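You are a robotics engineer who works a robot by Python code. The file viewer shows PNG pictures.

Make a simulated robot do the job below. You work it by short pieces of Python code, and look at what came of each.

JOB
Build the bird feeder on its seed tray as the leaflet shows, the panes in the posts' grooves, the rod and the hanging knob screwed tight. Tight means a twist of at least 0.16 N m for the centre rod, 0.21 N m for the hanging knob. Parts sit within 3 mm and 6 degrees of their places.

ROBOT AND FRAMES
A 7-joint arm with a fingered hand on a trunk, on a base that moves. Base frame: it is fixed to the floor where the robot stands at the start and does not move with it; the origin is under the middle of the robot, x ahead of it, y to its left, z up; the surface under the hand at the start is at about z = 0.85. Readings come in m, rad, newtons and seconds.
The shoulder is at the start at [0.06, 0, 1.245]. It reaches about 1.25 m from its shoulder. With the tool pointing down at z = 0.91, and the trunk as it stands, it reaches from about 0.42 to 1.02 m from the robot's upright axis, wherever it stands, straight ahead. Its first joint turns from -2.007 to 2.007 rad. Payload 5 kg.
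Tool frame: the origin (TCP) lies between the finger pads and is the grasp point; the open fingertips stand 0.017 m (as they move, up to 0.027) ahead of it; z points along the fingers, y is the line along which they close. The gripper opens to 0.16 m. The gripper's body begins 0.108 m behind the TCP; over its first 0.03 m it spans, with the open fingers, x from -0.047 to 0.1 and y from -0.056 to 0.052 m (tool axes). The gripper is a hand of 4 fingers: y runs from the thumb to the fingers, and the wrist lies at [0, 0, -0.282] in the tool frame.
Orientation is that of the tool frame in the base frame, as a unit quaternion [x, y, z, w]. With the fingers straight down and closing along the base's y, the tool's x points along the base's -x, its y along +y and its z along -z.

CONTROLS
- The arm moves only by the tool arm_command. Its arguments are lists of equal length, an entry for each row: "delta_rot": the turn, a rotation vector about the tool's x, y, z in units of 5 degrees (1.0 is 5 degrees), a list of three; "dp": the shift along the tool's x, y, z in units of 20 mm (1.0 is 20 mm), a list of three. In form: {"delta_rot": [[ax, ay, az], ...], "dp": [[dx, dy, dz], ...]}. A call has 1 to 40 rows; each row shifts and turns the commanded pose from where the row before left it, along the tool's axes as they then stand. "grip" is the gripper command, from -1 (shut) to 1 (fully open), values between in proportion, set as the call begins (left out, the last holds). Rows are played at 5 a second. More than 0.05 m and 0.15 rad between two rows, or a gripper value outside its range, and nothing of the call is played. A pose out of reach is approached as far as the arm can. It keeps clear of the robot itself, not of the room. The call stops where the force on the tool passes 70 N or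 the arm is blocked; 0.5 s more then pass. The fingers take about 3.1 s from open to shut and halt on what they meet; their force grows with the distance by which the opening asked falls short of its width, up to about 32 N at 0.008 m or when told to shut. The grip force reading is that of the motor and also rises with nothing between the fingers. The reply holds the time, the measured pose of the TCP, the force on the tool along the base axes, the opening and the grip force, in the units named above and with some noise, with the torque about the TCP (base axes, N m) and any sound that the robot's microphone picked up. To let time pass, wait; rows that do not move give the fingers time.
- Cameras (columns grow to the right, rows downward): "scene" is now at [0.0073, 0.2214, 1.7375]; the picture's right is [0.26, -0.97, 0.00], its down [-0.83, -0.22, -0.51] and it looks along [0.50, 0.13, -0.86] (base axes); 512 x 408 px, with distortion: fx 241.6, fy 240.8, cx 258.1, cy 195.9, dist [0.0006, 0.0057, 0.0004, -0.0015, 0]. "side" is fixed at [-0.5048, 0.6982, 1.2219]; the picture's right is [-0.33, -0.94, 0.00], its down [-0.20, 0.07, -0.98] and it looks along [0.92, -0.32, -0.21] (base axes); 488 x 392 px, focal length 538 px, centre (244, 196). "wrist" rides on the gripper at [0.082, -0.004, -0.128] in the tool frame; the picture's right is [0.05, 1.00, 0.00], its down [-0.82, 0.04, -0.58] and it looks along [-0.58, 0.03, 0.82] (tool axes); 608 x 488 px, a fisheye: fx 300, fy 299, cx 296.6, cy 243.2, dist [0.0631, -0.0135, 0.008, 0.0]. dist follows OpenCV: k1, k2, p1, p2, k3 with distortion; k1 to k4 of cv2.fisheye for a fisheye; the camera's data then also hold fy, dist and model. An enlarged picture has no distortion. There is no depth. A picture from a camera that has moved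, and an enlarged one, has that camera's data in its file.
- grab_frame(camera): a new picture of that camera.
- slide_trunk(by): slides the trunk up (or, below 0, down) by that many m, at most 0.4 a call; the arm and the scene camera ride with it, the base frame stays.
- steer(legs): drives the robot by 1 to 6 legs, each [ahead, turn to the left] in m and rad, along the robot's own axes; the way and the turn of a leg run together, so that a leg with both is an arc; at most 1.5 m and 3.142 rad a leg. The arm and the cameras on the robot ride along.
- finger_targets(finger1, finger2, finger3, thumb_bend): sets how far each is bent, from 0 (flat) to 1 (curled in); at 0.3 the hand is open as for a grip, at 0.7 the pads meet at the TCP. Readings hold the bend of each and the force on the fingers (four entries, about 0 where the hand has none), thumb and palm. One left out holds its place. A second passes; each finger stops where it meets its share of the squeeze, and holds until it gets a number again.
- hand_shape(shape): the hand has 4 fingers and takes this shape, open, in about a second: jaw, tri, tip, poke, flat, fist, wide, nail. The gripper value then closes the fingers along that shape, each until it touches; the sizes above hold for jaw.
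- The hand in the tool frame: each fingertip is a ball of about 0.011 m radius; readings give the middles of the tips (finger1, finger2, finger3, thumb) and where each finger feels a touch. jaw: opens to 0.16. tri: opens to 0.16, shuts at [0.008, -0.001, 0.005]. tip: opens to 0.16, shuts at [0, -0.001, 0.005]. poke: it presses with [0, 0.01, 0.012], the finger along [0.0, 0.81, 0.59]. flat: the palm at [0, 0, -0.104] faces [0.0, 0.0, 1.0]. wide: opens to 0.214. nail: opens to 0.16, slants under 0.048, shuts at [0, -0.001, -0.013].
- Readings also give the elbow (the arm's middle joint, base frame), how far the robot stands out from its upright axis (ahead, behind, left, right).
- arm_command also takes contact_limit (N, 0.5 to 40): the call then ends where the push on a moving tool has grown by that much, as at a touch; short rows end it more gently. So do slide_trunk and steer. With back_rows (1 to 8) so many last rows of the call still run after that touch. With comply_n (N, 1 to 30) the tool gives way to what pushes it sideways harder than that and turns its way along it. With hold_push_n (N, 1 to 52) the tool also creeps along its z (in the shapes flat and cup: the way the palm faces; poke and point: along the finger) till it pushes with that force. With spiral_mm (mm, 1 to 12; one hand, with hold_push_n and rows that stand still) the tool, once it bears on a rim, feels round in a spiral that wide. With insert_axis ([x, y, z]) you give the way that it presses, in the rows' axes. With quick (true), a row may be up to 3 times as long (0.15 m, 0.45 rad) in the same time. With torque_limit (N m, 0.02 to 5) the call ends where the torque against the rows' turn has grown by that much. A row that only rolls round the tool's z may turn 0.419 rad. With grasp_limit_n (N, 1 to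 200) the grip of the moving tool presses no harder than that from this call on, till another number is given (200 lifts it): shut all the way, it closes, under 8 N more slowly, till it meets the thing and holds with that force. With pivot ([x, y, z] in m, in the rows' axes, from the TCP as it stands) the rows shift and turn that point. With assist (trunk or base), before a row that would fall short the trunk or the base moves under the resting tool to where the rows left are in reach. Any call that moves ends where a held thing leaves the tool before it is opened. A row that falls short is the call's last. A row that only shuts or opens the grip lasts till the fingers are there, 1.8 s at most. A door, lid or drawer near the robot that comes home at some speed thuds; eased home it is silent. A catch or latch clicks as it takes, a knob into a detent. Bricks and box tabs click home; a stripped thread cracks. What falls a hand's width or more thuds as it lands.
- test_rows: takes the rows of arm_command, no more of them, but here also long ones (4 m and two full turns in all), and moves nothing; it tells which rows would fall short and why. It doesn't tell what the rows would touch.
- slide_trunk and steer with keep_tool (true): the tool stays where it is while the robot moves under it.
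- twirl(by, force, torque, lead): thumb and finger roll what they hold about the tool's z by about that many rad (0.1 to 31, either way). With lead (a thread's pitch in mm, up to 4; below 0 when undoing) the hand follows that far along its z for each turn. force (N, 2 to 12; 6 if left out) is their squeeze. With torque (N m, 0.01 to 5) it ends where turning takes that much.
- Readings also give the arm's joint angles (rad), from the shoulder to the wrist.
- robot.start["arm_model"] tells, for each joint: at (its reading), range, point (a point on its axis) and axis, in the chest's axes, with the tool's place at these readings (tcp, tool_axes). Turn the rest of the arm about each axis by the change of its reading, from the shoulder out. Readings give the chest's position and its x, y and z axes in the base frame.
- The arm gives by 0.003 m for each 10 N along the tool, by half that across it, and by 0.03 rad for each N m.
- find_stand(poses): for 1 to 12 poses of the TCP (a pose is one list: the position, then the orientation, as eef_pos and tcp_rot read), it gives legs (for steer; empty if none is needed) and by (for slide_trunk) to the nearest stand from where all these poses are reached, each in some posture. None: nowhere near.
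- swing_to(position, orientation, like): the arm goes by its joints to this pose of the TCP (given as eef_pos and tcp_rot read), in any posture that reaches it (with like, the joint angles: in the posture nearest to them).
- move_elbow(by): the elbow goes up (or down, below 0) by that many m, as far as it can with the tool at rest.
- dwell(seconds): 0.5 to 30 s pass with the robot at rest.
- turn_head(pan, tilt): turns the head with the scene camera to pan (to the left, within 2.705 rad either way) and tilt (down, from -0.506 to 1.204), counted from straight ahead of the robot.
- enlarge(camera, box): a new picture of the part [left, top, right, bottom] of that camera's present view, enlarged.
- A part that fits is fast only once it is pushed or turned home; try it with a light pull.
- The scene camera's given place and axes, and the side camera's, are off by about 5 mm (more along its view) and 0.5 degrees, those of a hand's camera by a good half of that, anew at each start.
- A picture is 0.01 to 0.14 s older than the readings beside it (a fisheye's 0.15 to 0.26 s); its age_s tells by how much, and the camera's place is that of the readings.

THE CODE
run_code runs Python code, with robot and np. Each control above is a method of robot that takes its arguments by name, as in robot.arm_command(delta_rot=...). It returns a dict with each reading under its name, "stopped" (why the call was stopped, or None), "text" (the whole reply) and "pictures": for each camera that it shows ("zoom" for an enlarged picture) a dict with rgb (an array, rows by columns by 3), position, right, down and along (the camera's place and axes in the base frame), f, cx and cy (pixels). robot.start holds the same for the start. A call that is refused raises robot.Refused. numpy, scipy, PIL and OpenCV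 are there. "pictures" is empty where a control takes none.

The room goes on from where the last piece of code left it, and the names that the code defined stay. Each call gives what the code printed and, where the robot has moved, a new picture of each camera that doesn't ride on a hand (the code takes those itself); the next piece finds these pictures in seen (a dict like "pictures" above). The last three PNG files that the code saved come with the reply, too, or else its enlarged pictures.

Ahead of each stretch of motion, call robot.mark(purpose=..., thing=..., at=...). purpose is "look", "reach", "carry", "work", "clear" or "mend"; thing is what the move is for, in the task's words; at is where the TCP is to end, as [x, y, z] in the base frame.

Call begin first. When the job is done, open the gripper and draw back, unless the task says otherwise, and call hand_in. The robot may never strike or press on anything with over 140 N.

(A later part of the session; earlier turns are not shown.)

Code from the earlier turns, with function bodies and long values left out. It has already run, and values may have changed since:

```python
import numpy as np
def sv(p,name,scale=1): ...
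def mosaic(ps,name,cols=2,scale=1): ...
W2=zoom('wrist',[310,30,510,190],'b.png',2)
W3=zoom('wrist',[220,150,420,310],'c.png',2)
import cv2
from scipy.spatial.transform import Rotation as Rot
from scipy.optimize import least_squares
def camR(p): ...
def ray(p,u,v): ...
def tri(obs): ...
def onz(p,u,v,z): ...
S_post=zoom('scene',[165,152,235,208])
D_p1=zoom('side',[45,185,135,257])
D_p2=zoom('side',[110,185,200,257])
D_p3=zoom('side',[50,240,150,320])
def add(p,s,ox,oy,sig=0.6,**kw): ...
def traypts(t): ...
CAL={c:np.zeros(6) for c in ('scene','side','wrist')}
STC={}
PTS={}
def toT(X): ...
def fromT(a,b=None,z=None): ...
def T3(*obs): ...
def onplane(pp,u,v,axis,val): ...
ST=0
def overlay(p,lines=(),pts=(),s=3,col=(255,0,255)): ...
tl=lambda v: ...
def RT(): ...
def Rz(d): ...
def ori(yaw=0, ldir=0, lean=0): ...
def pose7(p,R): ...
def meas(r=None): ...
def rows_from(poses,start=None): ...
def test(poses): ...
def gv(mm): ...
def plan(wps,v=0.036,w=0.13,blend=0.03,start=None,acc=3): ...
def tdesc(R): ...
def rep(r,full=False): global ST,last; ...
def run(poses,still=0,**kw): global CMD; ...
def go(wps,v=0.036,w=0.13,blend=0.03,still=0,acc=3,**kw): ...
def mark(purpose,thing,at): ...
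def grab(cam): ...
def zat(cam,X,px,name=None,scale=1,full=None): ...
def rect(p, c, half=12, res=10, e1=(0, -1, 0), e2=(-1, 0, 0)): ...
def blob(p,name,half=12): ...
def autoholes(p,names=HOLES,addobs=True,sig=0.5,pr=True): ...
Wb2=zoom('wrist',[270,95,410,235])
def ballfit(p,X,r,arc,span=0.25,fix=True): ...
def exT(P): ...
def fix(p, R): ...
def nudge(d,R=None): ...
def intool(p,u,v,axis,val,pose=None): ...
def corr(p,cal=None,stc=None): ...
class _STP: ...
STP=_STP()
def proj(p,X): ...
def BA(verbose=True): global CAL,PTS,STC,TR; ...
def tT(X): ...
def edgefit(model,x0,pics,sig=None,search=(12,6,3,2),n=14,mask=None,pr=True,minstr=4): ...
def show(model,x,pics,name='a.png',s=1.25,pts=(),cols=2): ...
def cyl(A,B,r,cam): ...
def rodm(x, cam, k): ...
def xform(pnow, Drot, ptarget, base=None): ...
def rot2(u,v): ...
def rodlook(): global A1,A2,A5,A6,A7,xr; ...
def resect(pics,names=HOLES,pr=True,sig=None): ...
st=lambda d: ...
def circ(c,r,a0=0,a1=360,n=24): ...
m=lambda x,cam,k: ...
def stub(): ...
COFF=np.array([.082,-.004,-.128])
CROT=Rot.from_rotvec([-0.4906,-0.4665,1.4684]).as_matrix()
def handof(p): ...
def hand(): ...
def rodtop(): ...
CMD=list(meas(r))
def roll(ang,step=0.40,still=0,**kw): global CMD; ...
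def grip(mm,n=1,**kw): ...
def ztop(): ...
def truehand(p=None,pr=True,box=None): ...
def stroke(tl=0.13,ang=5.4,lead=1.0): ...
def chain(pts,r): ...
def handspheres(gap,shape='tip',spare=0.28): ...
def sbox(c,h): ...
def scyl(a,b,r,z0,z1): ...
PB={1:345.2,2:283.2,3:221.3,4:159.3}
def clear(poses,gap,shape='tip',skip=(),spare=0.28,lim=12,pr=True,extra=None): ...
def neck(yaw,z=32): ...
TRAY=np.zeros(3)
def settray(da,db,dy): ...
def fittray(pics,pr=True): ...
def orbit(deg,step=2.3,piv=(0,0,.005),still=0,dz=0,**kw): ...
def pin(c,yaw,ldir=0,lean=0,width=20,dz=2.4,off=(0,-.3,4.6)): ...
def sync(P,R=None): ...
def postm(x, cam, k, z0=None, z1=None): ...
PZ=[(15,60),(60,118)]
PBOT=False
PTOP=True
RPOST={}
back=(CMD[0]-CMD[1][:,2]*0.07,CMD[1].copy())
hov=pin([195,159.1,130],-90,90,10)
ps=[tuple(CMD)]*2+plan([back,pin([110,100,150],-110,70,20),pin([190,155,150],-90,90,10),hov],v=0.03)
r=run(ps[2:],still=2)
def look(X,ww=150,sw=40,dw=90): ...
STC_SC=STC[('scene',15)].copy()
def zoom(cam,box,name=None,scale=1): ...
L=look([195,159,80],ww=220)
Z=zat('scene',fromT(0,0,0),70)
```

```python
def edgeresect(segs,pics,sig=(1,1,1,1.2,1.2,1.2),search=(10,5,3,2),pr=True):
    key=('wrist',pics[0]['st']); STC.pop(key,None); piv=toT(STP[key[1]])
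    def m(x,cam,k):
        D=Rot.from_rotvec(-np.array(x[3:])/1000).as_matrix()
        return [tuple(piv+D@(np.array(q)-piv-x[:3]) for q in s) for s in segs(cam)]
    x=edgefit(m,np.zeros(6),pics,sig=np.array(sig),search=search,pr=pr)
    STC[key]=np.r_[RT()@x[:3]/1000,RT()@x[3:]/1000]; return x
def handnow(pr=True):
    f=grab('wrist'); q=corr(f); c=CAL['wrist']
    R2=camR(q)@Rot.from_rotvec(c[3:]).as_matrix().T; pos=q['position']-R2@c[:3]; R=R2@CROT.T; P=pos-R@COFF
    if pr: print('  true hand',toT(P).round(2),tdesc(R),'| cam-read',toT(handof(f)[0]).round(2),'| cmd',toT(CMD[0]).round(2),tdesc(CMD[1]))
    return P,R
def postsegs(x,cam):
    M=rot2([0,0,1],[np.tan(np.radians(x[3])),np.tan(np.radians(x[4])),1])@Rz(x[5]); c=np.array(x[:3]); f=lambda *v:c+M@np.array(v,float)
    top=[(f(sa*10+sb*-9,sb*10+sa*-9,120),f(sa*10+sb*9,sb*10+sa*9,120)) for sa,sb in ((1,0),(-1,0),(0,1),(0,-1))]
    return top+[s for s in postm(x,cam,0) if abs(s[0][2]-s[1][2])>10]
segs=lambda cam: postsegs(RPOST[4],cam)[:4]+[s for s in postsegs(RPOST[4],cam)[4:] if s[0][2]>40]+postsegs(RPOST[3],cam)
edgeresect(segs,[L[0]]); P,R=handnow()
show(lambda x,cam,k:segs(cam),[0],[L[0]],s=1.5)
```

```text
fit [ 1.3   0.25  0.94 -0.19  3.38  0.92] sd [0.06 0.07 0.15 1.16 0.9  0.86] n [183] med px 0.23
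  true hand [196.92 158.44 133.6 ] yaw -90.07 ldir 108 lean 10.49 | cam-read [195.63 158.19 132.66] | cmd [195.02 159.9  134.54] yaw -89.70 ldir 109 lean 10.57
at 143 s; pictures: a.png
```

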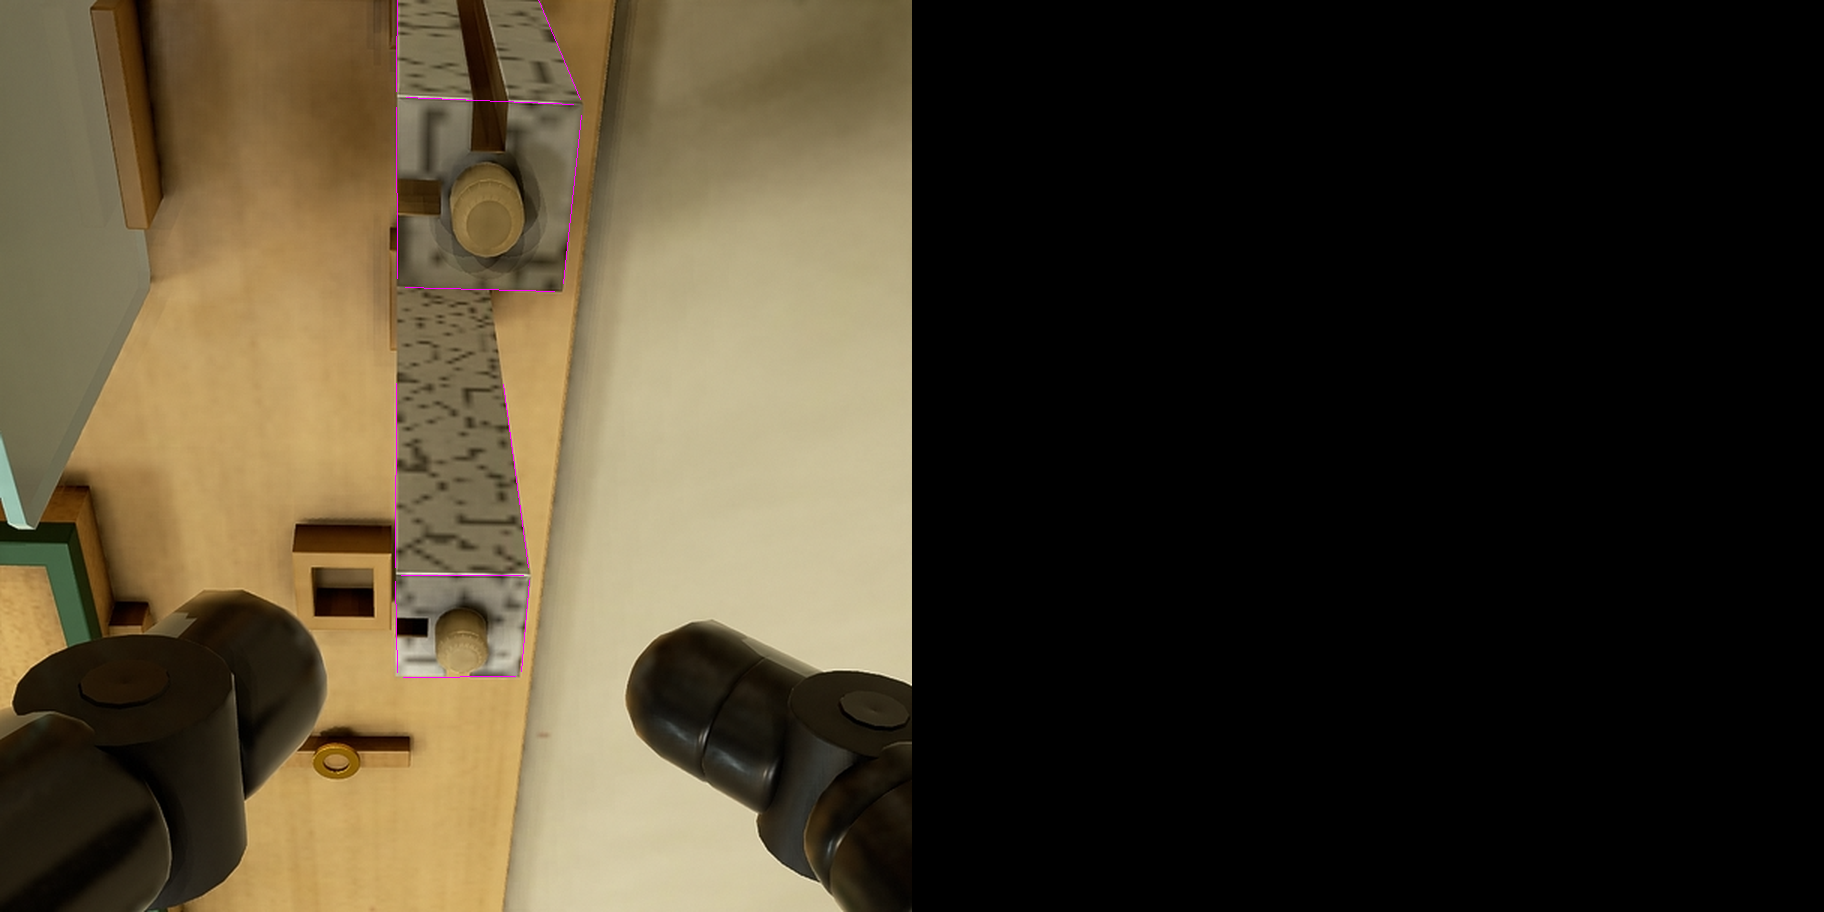

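```python
sync(P,R)
r=go([pin([195.1,159.0,100.6],-90,90,10)],v=0.015,grip=gv(36))
r=grip(0,grasp_limit_n=25)
print(r['text'])
L=look([195,159,80],ww=220)
x=edgefit(postm,RPOST[4],L[1:],sig=[2,2,.2,1,1,1],search=(6,3,2)); show(postm,x,L)
```

```text
t 144.6 T [192.3 159.7 104.1] yaw -89.62 ldir 109 lean 10.49 | err mm [-2.8 -0.1 -1. ] F [-0.6  0.9 -0.3] M [-0.01  0.04 -0.01] gap 35.2 gf 0.0 
   > joints allow a turn about the tool's z of: [3.142, -4.363]
t 146.3 T [192.6 160.1 104.3] yaw -89.62 ldir 109 lean 10.38 | err mm [-2.5  0.3 -0.8] F [0.4 0.4 0.5] M [0.02 0.   0.  ] gap 15.9 gf 24.8 
   > mean force: [-0.2, 0.06, -0.02]
   > touch: [-, [0.0001, 0.0107, 0.0044], -, [-0.0009, -0.0093, 0.0037]]
   > joints allow a turn about the tool's z of: [3.142, -4.363]
t: 146.3
eef_pos: [0.5431, 0.5237, 0.9909]
tcp_rot: [0.593, 0.8, -0.028, 0.086]
force: [0.3, 0.5, 0.5]
mean force: [-0.2, 0.06, -0.02]
moment: [0.02, 0.01, 0.0]
finger_gap: 0.0159
gripper_force: 24.8
shape: tip
bend: [0.14, 0.67, 0.14, 0.66]
finger forces: [0.1, 22.7, 0.0, 0.1, 22.7, 0.0]
fingertips: [[0.0304, 0.1117, -0.003], [0.0002, 0.017, 0.0063], [-0.0296, 0.1113, -0.0038], [-0.0004, -0.0183, 0.0025]]
touch: [-, [0.0001, 0.0107, 0.0044], -, [-0.0009, -0.0093, 0.0037]]
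joint angles: [-0.719, 0.782, 0.25, 1.618, -0.468, 0.867, 0.935]
elbow: [0.3391, 0.2593, 1.57]
joints allow a turn about the tool's z of: [3.142, -4.363]
trunk travel left (down, up): [-0.6, 0.39]
robot x, y, heading: [0.0017, -0.0008, -0.001]
stands out: [0.675, 0.31, 0.648, 0.35]
chest position: [0.0009, 0.001, 1.2447]
chest axes: [[1.0, 0.0, -0.0001], [0.0, 1.0, -0.0003], [0.0001, 0.0003, 1.0]]
head pan, tilt: [0.26, 1.031]
fit [194.95 160.6   -3.39   0.63  -1.03   5.41] sd [0.46 0.14 0.18 0.28 0.1  0.44] n [84, 38] med px 0.73
at 146 s; pictures: scene, side, a.png
```

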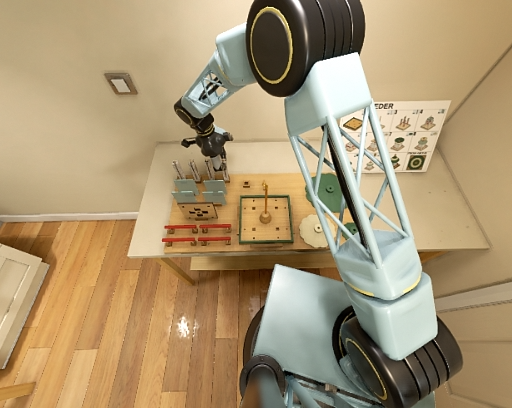

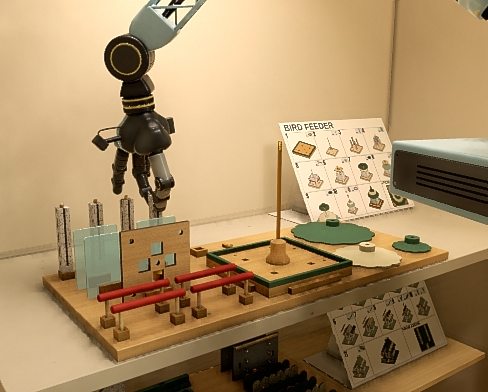

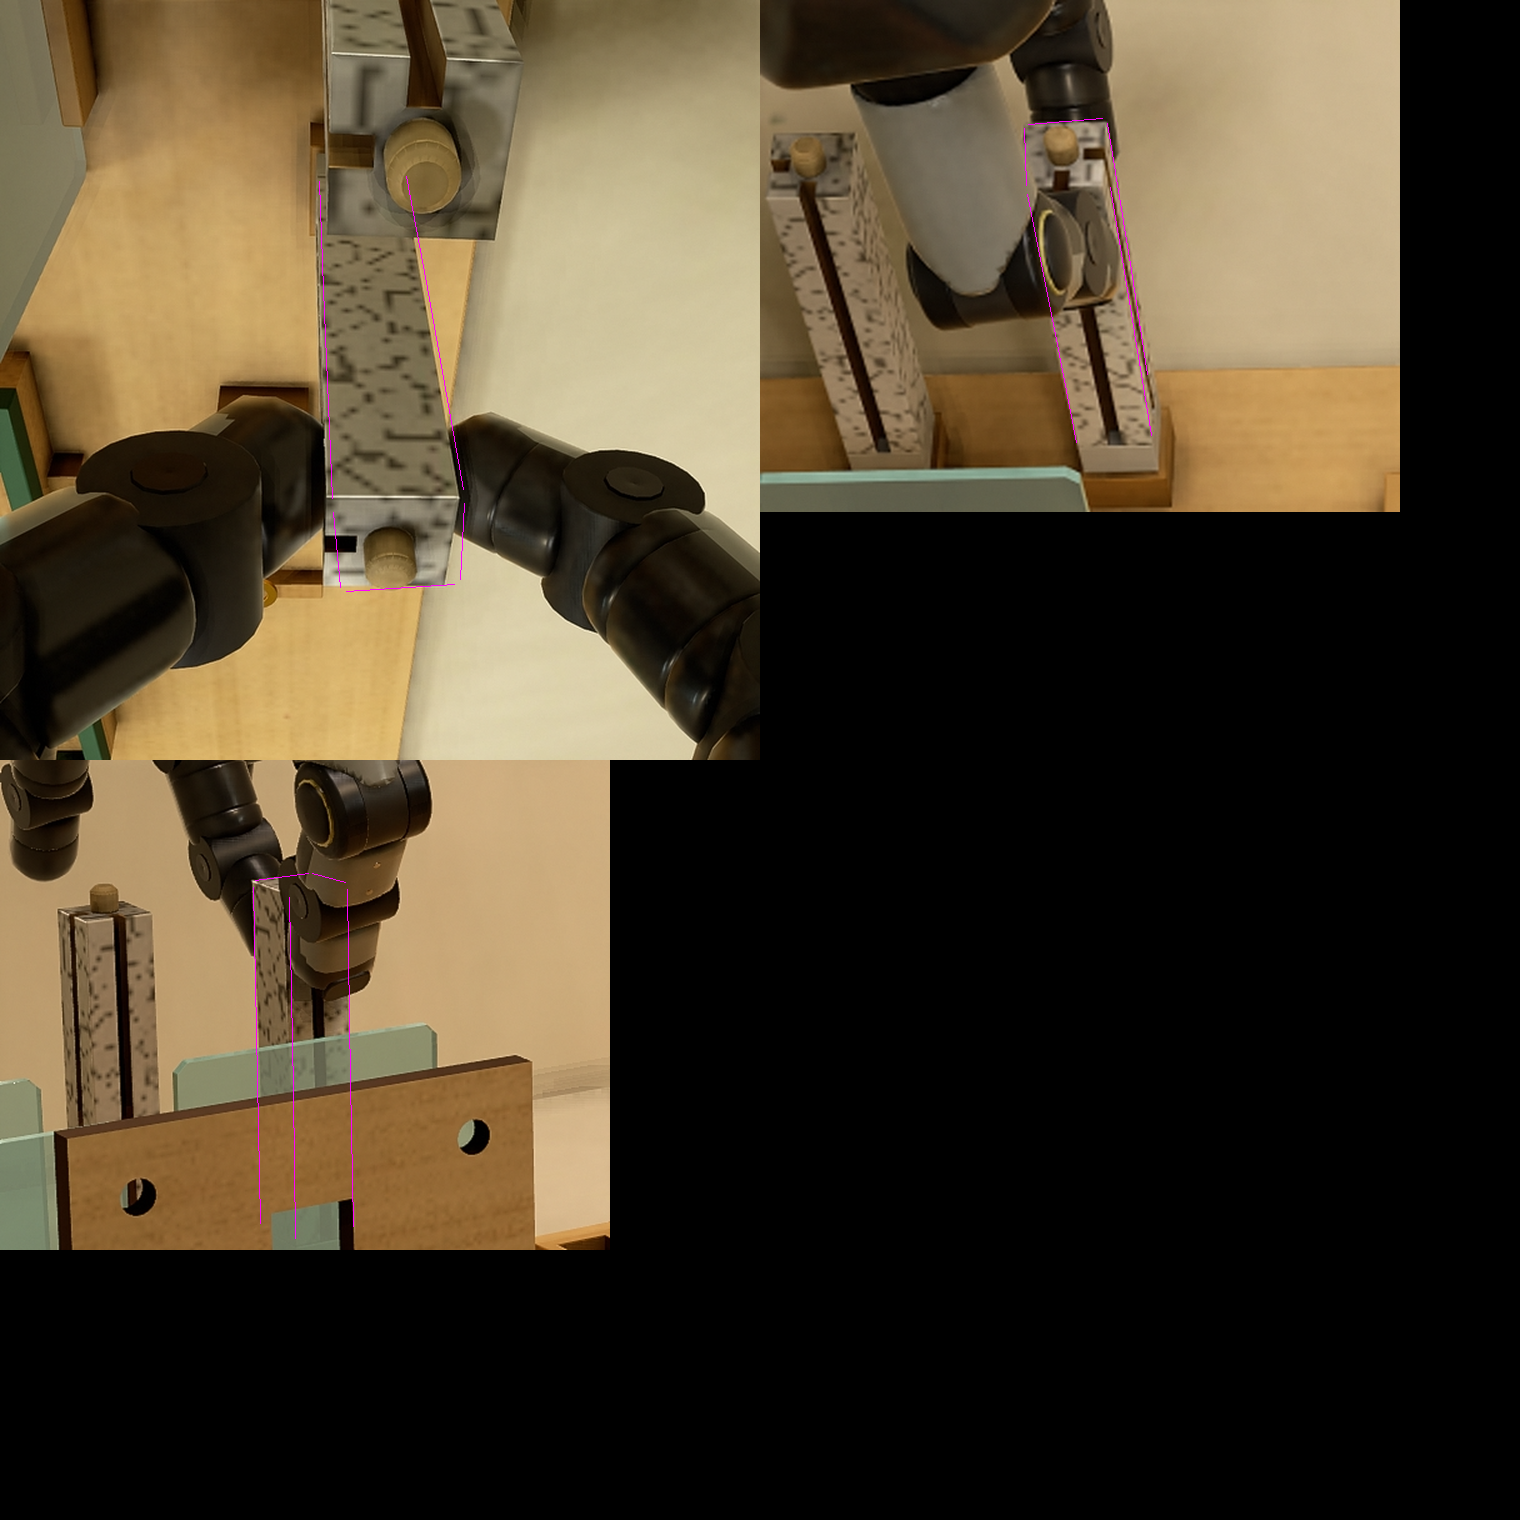

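```python
def held_post():
    return np.array([[0,0,0,0]])
def H(n): return toT(PTS[n])
h=H('qFL'); mark('carry','post',pin([h[0],h[1],105],-90,90,10)[0])
ps=plan([pin([195.1,159,143],-90,90,10),pin([h[0]+10,h[1]+8,143],-90,90,10),pin([h[0],h[1],124],-90,90,10)],v=0.028,blend=0.018)
clear(ps,16,skip=['rackpost4'])
r=run(ps,still=3)
L=[zat('wrist',fromT(h[0],h[1],50),200),zat('scene',fromT(h[0],h[1],55),45),zat('side',fromT(h[0],h[1],60),110),zat('side',fromT(h[0],h[1],12),45)]
P,R,p,ob=truehand()
PZ=[(1,11),(15,55),(55,95)];PTOP=False;PBOT=True
x=edgefit(postm,[h[0],h[1],19,0,0,0],L,sig=[5,5,3,3,3,3],search=(16,10,6,3,2)); show(postm,x,L,pts=[h])
```

```text
clear: all > 12
t 149.3 T [ 44.   44.3 129. ] yaw -89.62 ldir 109 lean 10.38 | err mm [-1.2 -1.5  0.5] F [ 0.3 -0.3  0.3] M [ 0.02 -0.01  0.02] gap 15.9 gf 25.1 
   > mean force: [0.35, -0.21, -0.07]
   > touch: [-, [0.0002, 0.0099, 0.0051], -, [-0.0006, -0.0108, 0.0047]]
   > joints allow a turn about the tool's z of: [3.142, -4.538]
resect ('wrist', 46) ['qNL', 'qNR', 'hFl', 'hLf', 'hLn', 'hNl', 'hNr'] [-0.89  0.98  0.67] [ 0.15  0.32 -0.52] rms px 0.17
  true hand [ 44.29  45.5  128.52] yaw -89.53 ldir 109 lean 10.55 | cam-read [ 45.18  44.52 127.85] | cmd [ 45.24  45.82 128.54] yaw -89.70 ldir 109 lean 10.57
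Traceback (most recent call last):
  File "code53", line 12, in <module>
    x=edgefit(postm,[h[0],h[1],19,0,0,0],L,sig=[5,5,3,3,3,3],search=(16,10,6,3,2)); show(postm,x,L,pts=[h])
  File "code23", line 91, in edgefit
    s=least_squares(res,x,loss='cauchy',f_scale=max(.7,L/6)); x=s.x
  File "code23", line 88, in res
    r=[((pts(x,k)[0]-m[1])*m[2]).sum(1)[m[0]] for k,m in enumerate(M)]
         ~~~~~~~~~~~^~~~~
ValueError: operands could not be broadcast together with shapes (98,2) (154,2)
at 149 s; pictures: scene, side, 378_zoom.png, 380_zoom.png, 382_zoom.png
```

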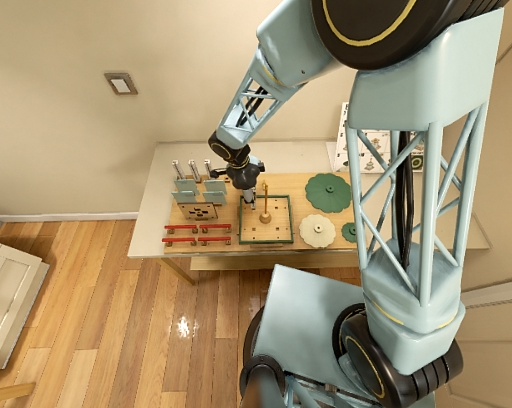

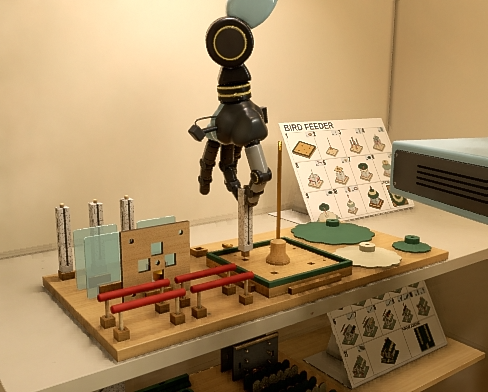

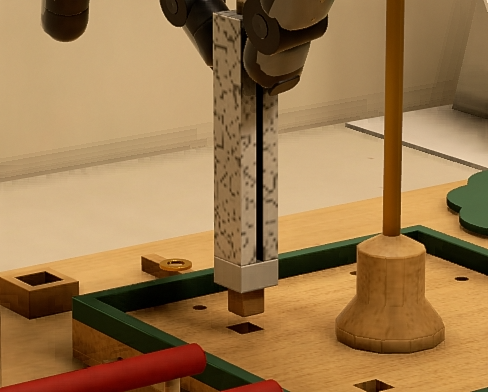

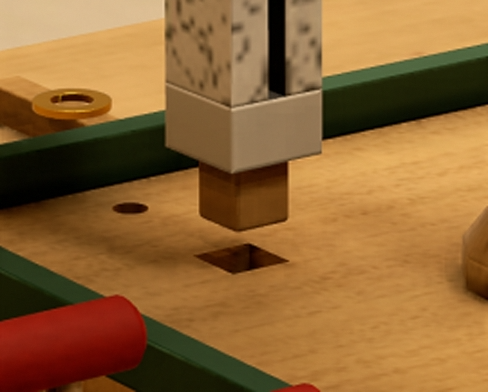

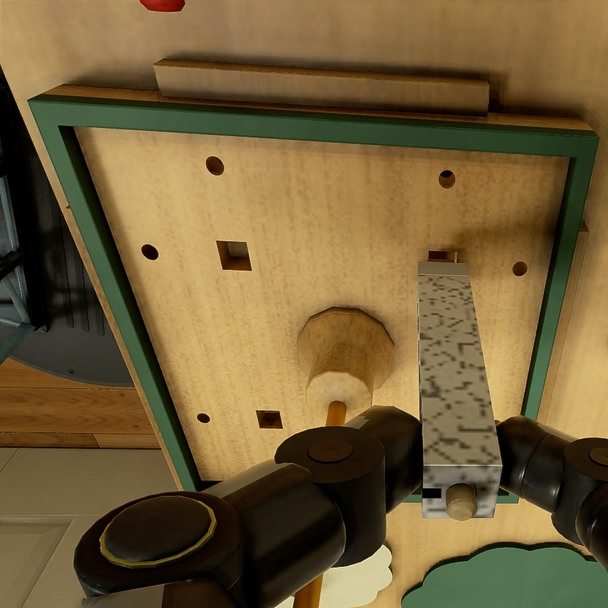

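```python
XV=None
def edgefit(model,x0,pics,sig=None,search=(12,6,3,2),n=12,pr=True,minstr=4,wts=None):
    global XV
    x=np.array(x0,float); x0=x.copy(); Q=[corr(p) for p in pics]; cp=[toT(q['position']) for q in Q]
    G=[cv2.GaussianBlur(p['rgb'].astype('f'),(0,0),0.7) for p in pics]; ts=(np.arange(n)+.5)/n
    def pts(x,k):
        S=model(x,cp[k],k)
        if not len(S): return np.zeros((0,2)),np.zeros((0,2))
        S=np.array(S); X=S[:,None,0]+ts[None,:,None]*(S[:,None,1]-S[:,None,0]); d=(S[:,1]-S[:,0]); d/=np.linalg.norm(d,axis=1)[:,None]
        u=proj(Q[k],tT(X.reshape(-1,3))); u2=proj(Q[k],tT((X+d[:,None]*.2).reshape(-1,3))); t=u2-u; t/=np.linalg.norm(t,axis=1)[:,None]+1e-12
        return u,np.c_[-t[:,1],t[:,0]]
    for L in search:
        M=[]; XV=x.copy()
        for k in range(len(pics)):
            u,nn=pts(x,k); Hh,Ww=G[k].shape[:2]; o=np.arange(-L,L+.01,.25)
            if not len(u): M.append((np.zeros(0,bool),u,nn)); continue
            s=u[:,None]+o[None,:,None]*nn[:,None]-.5; tt=np.c_[nn[:,1],-nn[:,0]]
            v=sum(cv2.remap(G[k],(s[...,0]+e*tt[:,None,0]).astype('f'),(s[...,1]+e*tt[:,None,1]).astype('f'),cv2.INTER_LINEAR) for e in (-6,-4,-2,0,2,4,6))/7
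            g=np.linalg.norm(v[:,4:]-v[:,:-4],axis=2); oo=o[2:-2]; gw=g*np.exp(-.5*(oo/L)**2); j=gw.argmax(1); st=g[np.arange(len(j)),j]
            off=np.array([(lambda w,a:(w*a).sum()/max(w.sum(),1e-9))(np.maximum(g[i,max(0,jj-4):jj+5]-.6*g[i,jj],0),oo[max(0,jj-4):jj+5]) for i,jj in enumerate(j)])
            ok=(st>minstr)&(u[:,0]>L)&(u[:,0]<Ww-L)&(u[:,1]>L)&(u[:,1]<Hh-L)&(j>0)&(j<len(oo)-1)
            M.append((ok,u+off[:,None]*nn,nn))
        def res(x):
            r=[((pts(x,k)[0]-m[1])*m[2]).sum(1)[m[0]]*(1 if wts is None else wts[k]) for k,m in enumerate(M)]
            if sig is not None: r.append((x-x0)/np.array(sig))
            return np.concatenate(r)
        s=least_squares(res,x,loss='cauchy',f_scale=max(.7,L/6),max_nfev=25); x=s.x
    XV=None; sd=np.sqrt(np.diag(np.linalg.pinv(s.jac.T@s.jac)))
    if pr: print('fit',x.round(2),'sd',sd.round(2),'n',[int(m[0].sum()) for m in M],'med px %.2f'%np.median(abs(s.fun)))
    return x
def frame(x): return np.array(x[:3],float),rot2([0,0,1],[np.tan(np.radians(x[3])),np.tan(np.radians(x[4])),1])@Rz(x[5])
def postm(x,cam,k):
    c,M=frame(x); cv_,Mv=frame(XV if XV is not None and len(XV)==6 and not FROZEN else x); lc=(cam-cv_)@Mv; S=[]
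    f=lambda *v:c+M@np.array(v,float)
    for h,zs in ((10,PZ),(6,[(-11,-4-8*min(1,abs(lc[2])/np.hypot(*lc[:2])/2))] if PTEN and abs(lc[2])/np.hypot(*lc[:2])<1.2 else [])):
        vis={(1,0):int(lc[0]>h),(-1,0):int(lc[0]<-h),(0,1):int(lc[1]>h),(0,-1):int(lc[1]<-h)}
        for sa in (1,-1):
            for sb in (1,-1):
                n=vis[(sa,0)]+vis[(0,sb)]
                if n==1:
                    for za,zb in zs: S.append((f(sa*h,sb*h,za),f(sa*h,sb*h,zb)))
        if h==10:
            for (sa,sb),v in vis.items():
                e=lambda t,z:f(sa*h+sb*t,sb*h+sa*t,z)
                if v and PBOT: S.append((e(-9,0),e(9,0)))
                if not v and PTOP: S.append((e(-9,120),e(9,120)))
    return S
FROZEN=False;PTEN=False
x=edgefit(postm,[h[0],h[1],19,0,0,0],L,sig=[5,5,3,3,3,3],search=(16,10,6,3,2)); show(postm,x,L,pts=[h]); print(h)
```

```text
fit [44.04 45.61 20.76  0.29  0.12  0.75] sd [0.06 0.06 0.05 0.08 0.13 0.21] n [89, 76, 94, 55] med px 0.28
[45.2157 45.0205  0.    ]
at 149 s; pictures: a.png
```

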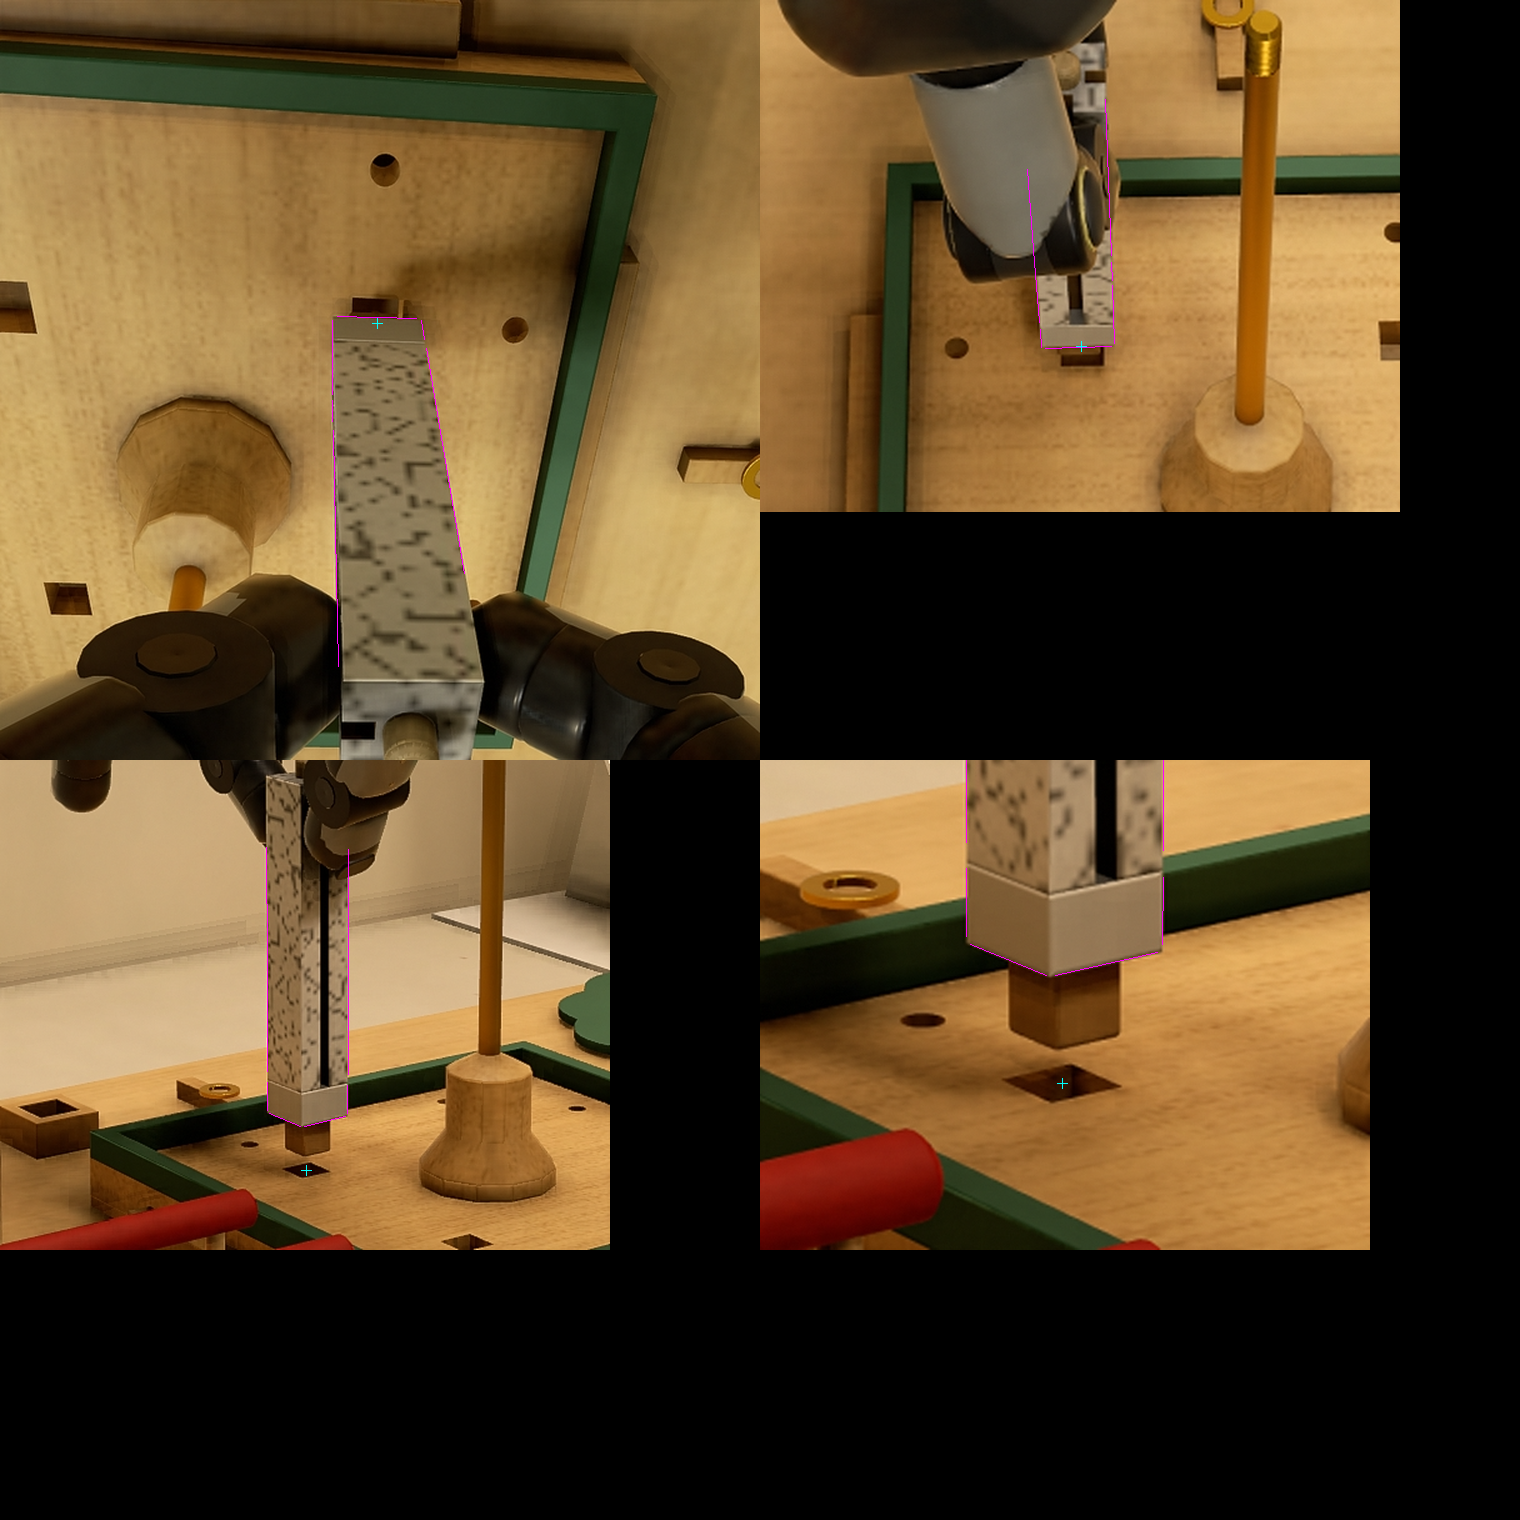

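```python
def alignto(x,target,yaw,tilt=True,gain=1.0):
    c,M=frame(x); D=Rz(yaw)@M.T if tilt else Rz(yaw-x[5])
    return xform(c,D,target)
def postlook(h,z,x0=None,views=(0,1,2,3),img=True,search=(12,6,3,2)):
    global L
    fw,fs,fd=grab('wrist'),grab('scene'),grab('side')
    L=[zat('wrist',fromT(h[0],h[1],z+30),200,full=fw),zat('scene',fromT(h[0],h[1],z+35),45,full=fs),zat('side',fromT(h[0],h[1],z+45),110,full=fd),zat('side',fromT(h[0],h[1],z),45,full=fd)]
    resect([zat('wrist',fromT(h[0]*.4,h[1]*.4,0),260,full=fw)])
    x=edgefit(postm,[h[0],h[1],z,0,0,TRAY[2]] if x0 is None else x0,[L[i] for i in views],sig=[5,5,3,3,3,3],search=search)
    c,M=frame(x); print('  tenon end off',((c+M@[0,0,-12])-h).round(2))
    if img: show(postm,x,L,pts=[h],s=1.1)
    return x
r=go([alignto(x,[h[0],h[1],14],TRAY[2])],v=0.004,w=0.01,still=2)
x=postlook(h,14)
```

```text
t 150.6 T [ 44.2  45.2 122.3] yaw -90.77 ldir 111 lean 10.61 | err mm [-1.7  0.2  0.5] F [0.1 0.5 0.1] M [-0.03  0.01 -0.02] gap 15.9 gf 25.2 
   > mean force: [-0.1, -0.43, -0.48]
   > touch: [-, [-0.0001, 0.0096, 0.005], -, [0.0006, -0.0096, 0.0046]]
   > joints allow a turn about the tool's z of: [3.142, -4.538]
resect ('wrist', 47) ['qNL', 'qNR', 'hFl', 'hLf', 'hLn', 'hNl', 'hNr'] [0.23 0.9  0.92] [ 0.07  0.04 -0.74] rms px 0.22
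fit [45.38 44.95 14.13 -0.09  0.05 -0.62] sd [0.06 0.05 0.05 0.07 0.09 0.2 ] n [90, 63, 95, 59] med px 0.24
  tenon end off [ 0.19 -0.08  2.13]
at 151 s; pictures: scene, side, a.png
```

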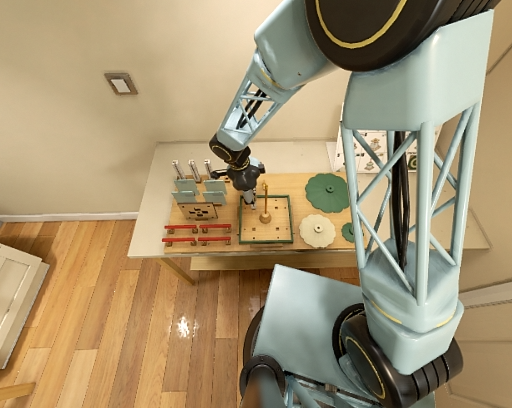

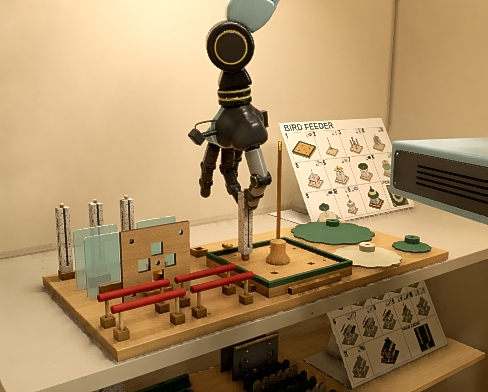

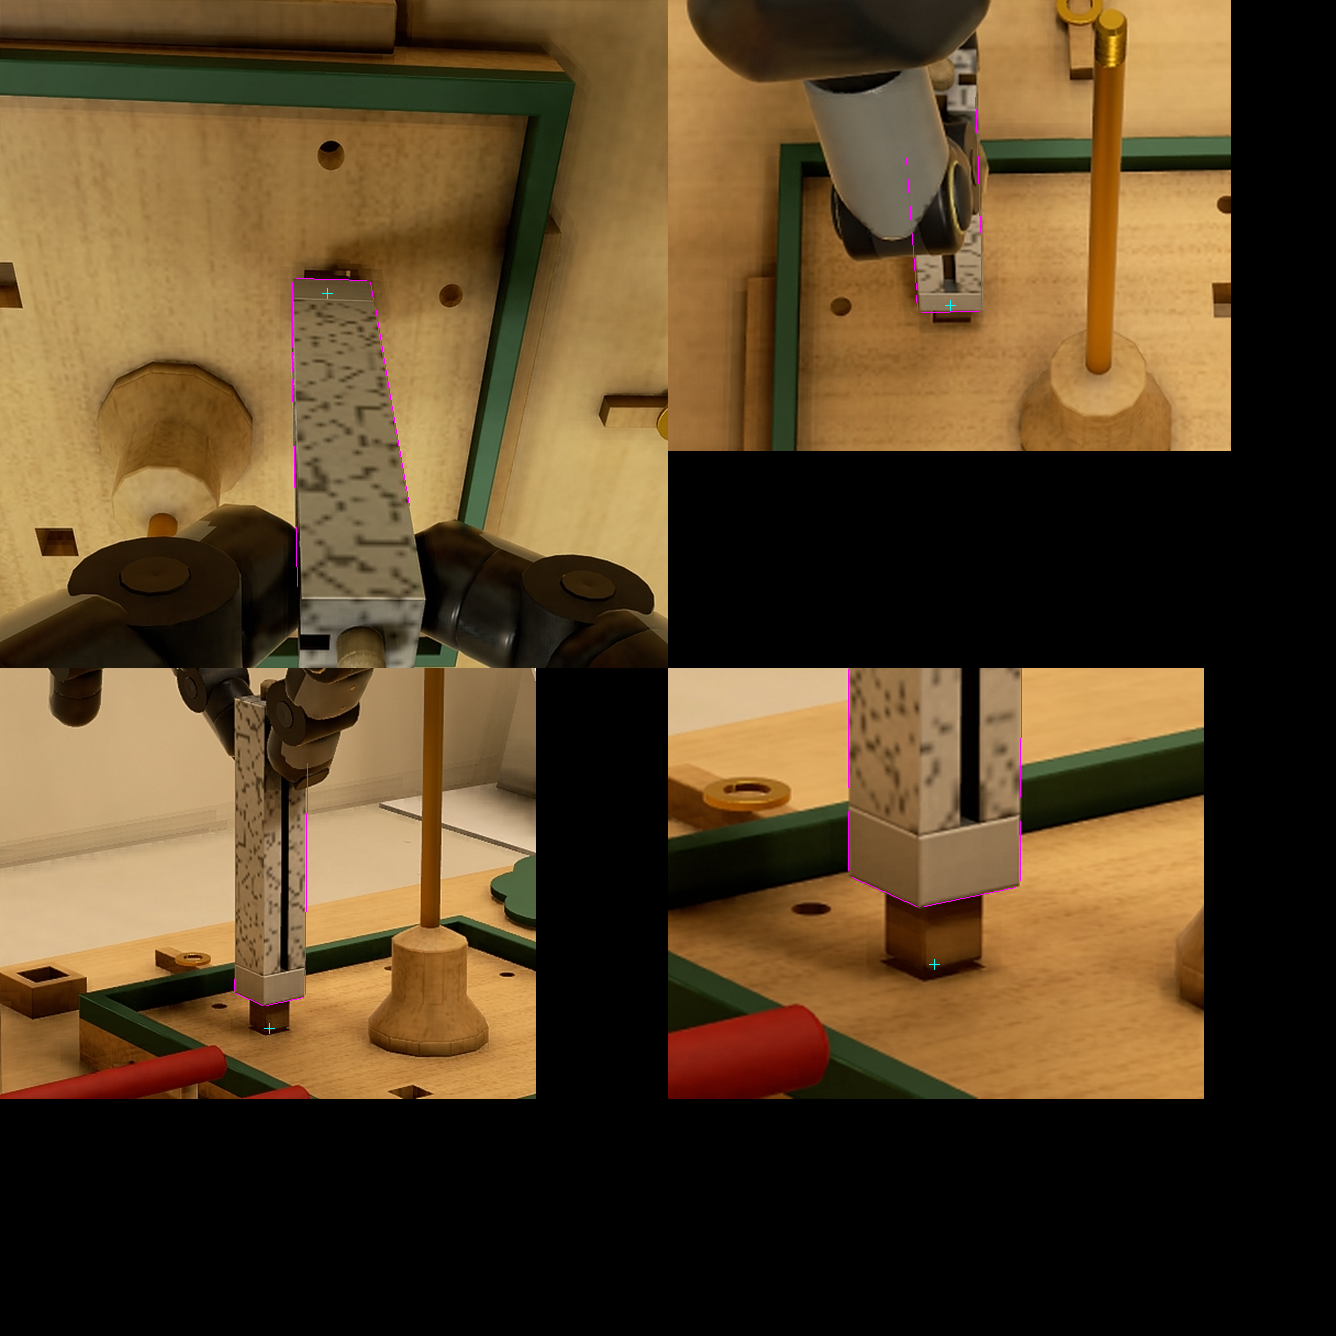

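```python
mark('work','post',nudge([0,0,-14])[0])
def down(d,lim,v=0.003,dxy=(0,0),**kw):
    global CMD
    p0=CMD[0].copy(); R0=CMD[1].copy(); tgt=nudge([dxy[0],dxy[1],-d]); z0=meas()[0][2]
    r=go([tgt],v=v,acc=1,contact_limit=lim,**kw)
    if r['stopped']:
        f=np.clip((z0-meas(r)[0][2])/(d/1000),0,1); CMD=[p0+(tgt[0]-p0)*f,R0]
    print('   went down %.1f'%((z0-meas(r)[0][2])*1000)); return r
r=down(16,8,dxy=(-.15,.05))
x=postlook(h,max(0,toT(CMD[0])[2]-107.7))
```

```text
t 152.1 T [ 44.3  45.5 108.7] yaw -90.77 ldir 111 lean 10.61 | err mm [-1.4  0.5  2.9] F [ 0.7 -0.5  6.3] M [-0.01  0.01 -0.02] gap 15.9 gf 24.9 
   > touch: [-, [0.0002, 0.0102, 0.0047], -, [-0.0003, -0.0094, 0.0039]]
   > joints allow a turn about the tool's z of: [3.316, -4.712]
   went down 13.6
resect ('wrist', 48) ['qNL', 'hFl', 'hLf', 'hLn', 'hNl', 'hNr'] [-0.53 -0.22  0.84] [-0.2   0.41 -0.12] rms px 0.18
fit [45.46 44.96 -0.   -0.23  0.28 -0.24] sd [0.06 0.09 0.05 0.07 0.16 0.23] n [84, 76, 94, 59] med px 0.33
  tenon end off [  0.3   -0.11 -12.  ]
at 152 s; pictures: scene, side, a.png
```

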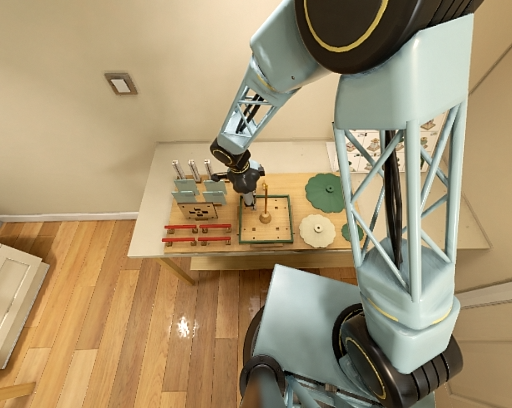

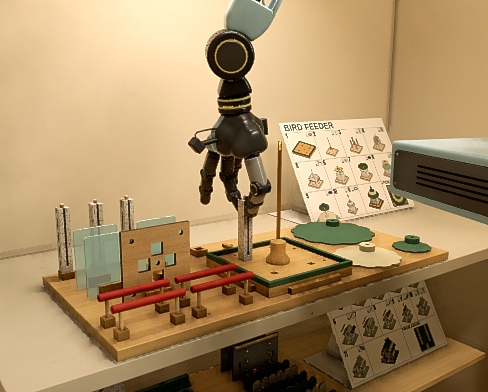

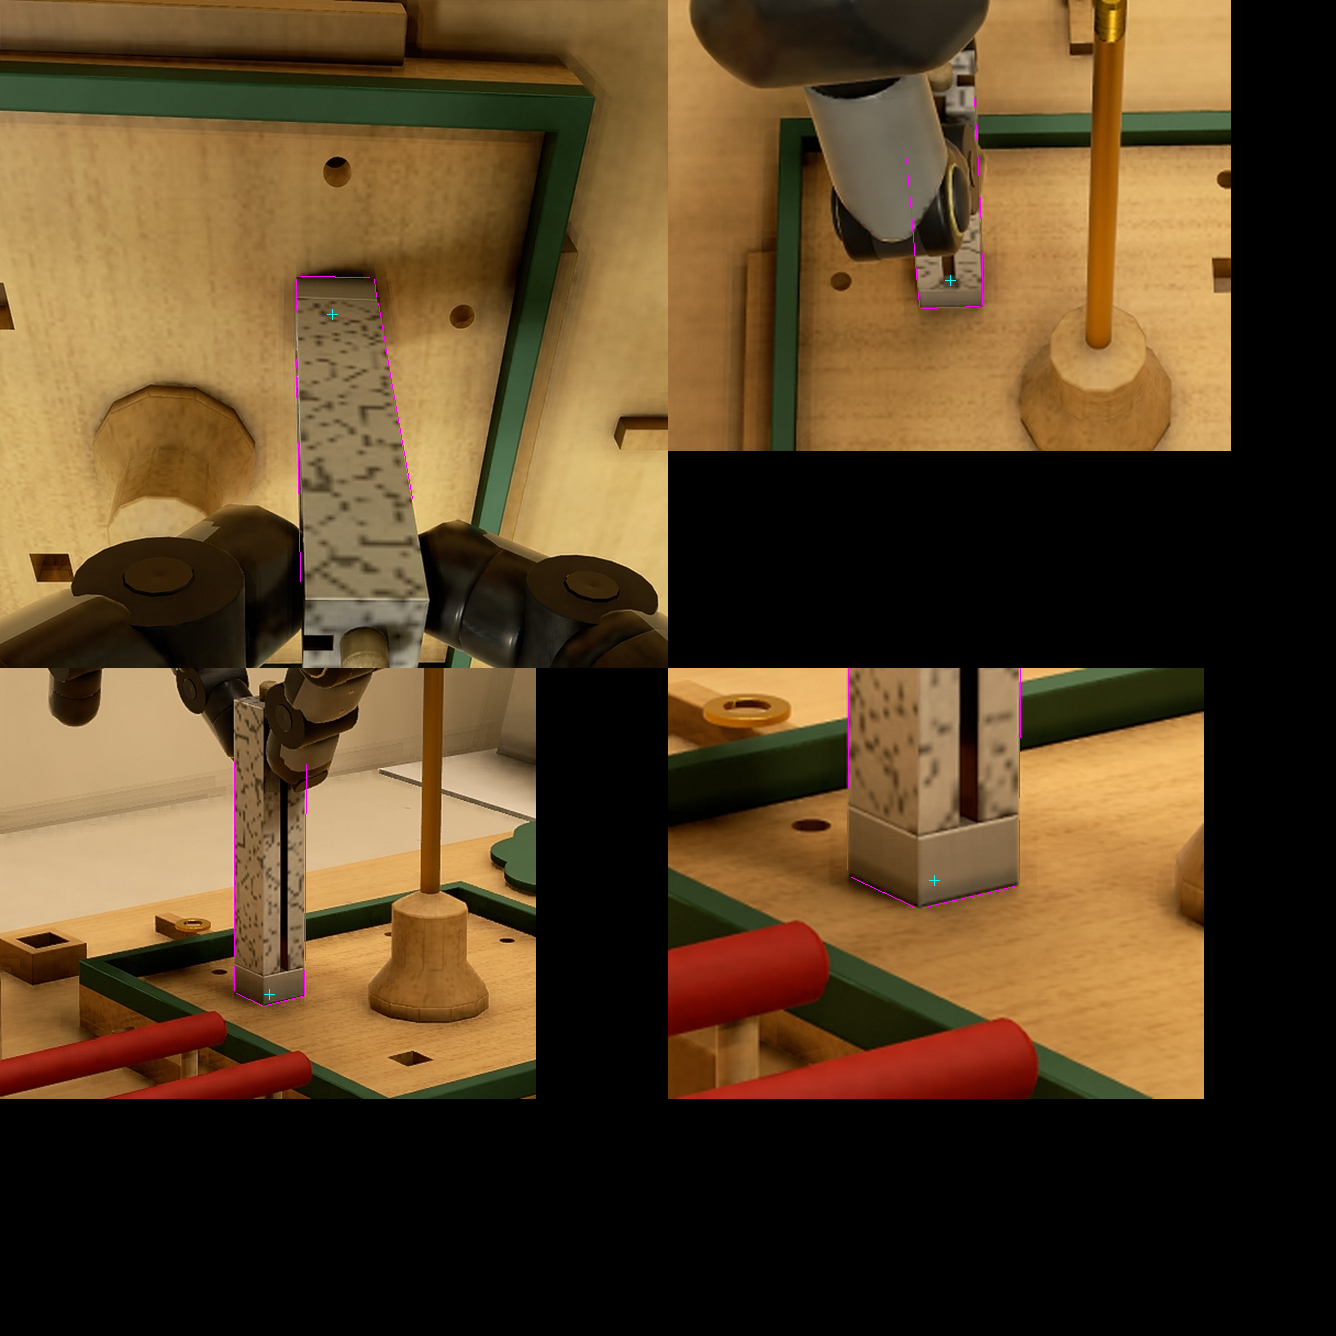

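```python
r=run([nudge([0,0,-1.5]),nudge([0,0,-3])],still=2)
r=run([nudge([0,0,2]),nudge([0,0,4.5]),nudge([0,0,6.2])],still=3)
x=postlook(h,0.3,img=False)
sv(L[3],'a.png',1.5)
```

```text
t 153.0 T [ 44.4  45.3 108.2] yaw -90.68 ldir 111 lean 10.61 | err mm [-1.3  0.2  5.4] F [-1.4 -0.3 11.5] M [ 0.   -0.02  0.  ] gap 16.3 gf 25.1 
   > mean force: [-0.69, -0.44, 11.38]
   > touch: [-, [0.0001, 0.0106, 0.0042], -, [-0.0002, -0.0095, 0.0041]]
   > joints allow a turn about the tool's z of: [3.316, -4.712]
t 154.3 T [ 44.   43.9 109.5] yaw -90.61 ldir 111 lean 10.61 | err mm [-1.7 -1.1  0.5] F [ 1.  -0.7 -0.2] M [ 0.01  0.02 -0.01] gap 16.2 gf 24.6 
   > mean force: [0.16, 0.08, -0.33]
   > touch: [-, [-0.0002, 0.0094, 0.0047], -, [0.0, -0.0101, 0.0041]]
   > joints allow a turn about the tool's z of: [3.142, -4.712]
resect ('wrist', 50) ['qNL', 'hFl', 'hLf', 'hLn', 'hNl', 'hNr'] [-0.41  0.1   0.15] [-0.    0.1  -0.63] rms px 0.19
fit [44.95 45.05  1.61 -0.09  0.09 -0.36] sd [0.05 0.06 0.05 0.07 0.11 0.22] n [89, 78, 94, 60] med px 0.22
  tenon end off [ -0.25   0.01 -10.39]
at 154 s; pictures: scene, side, a.png
```

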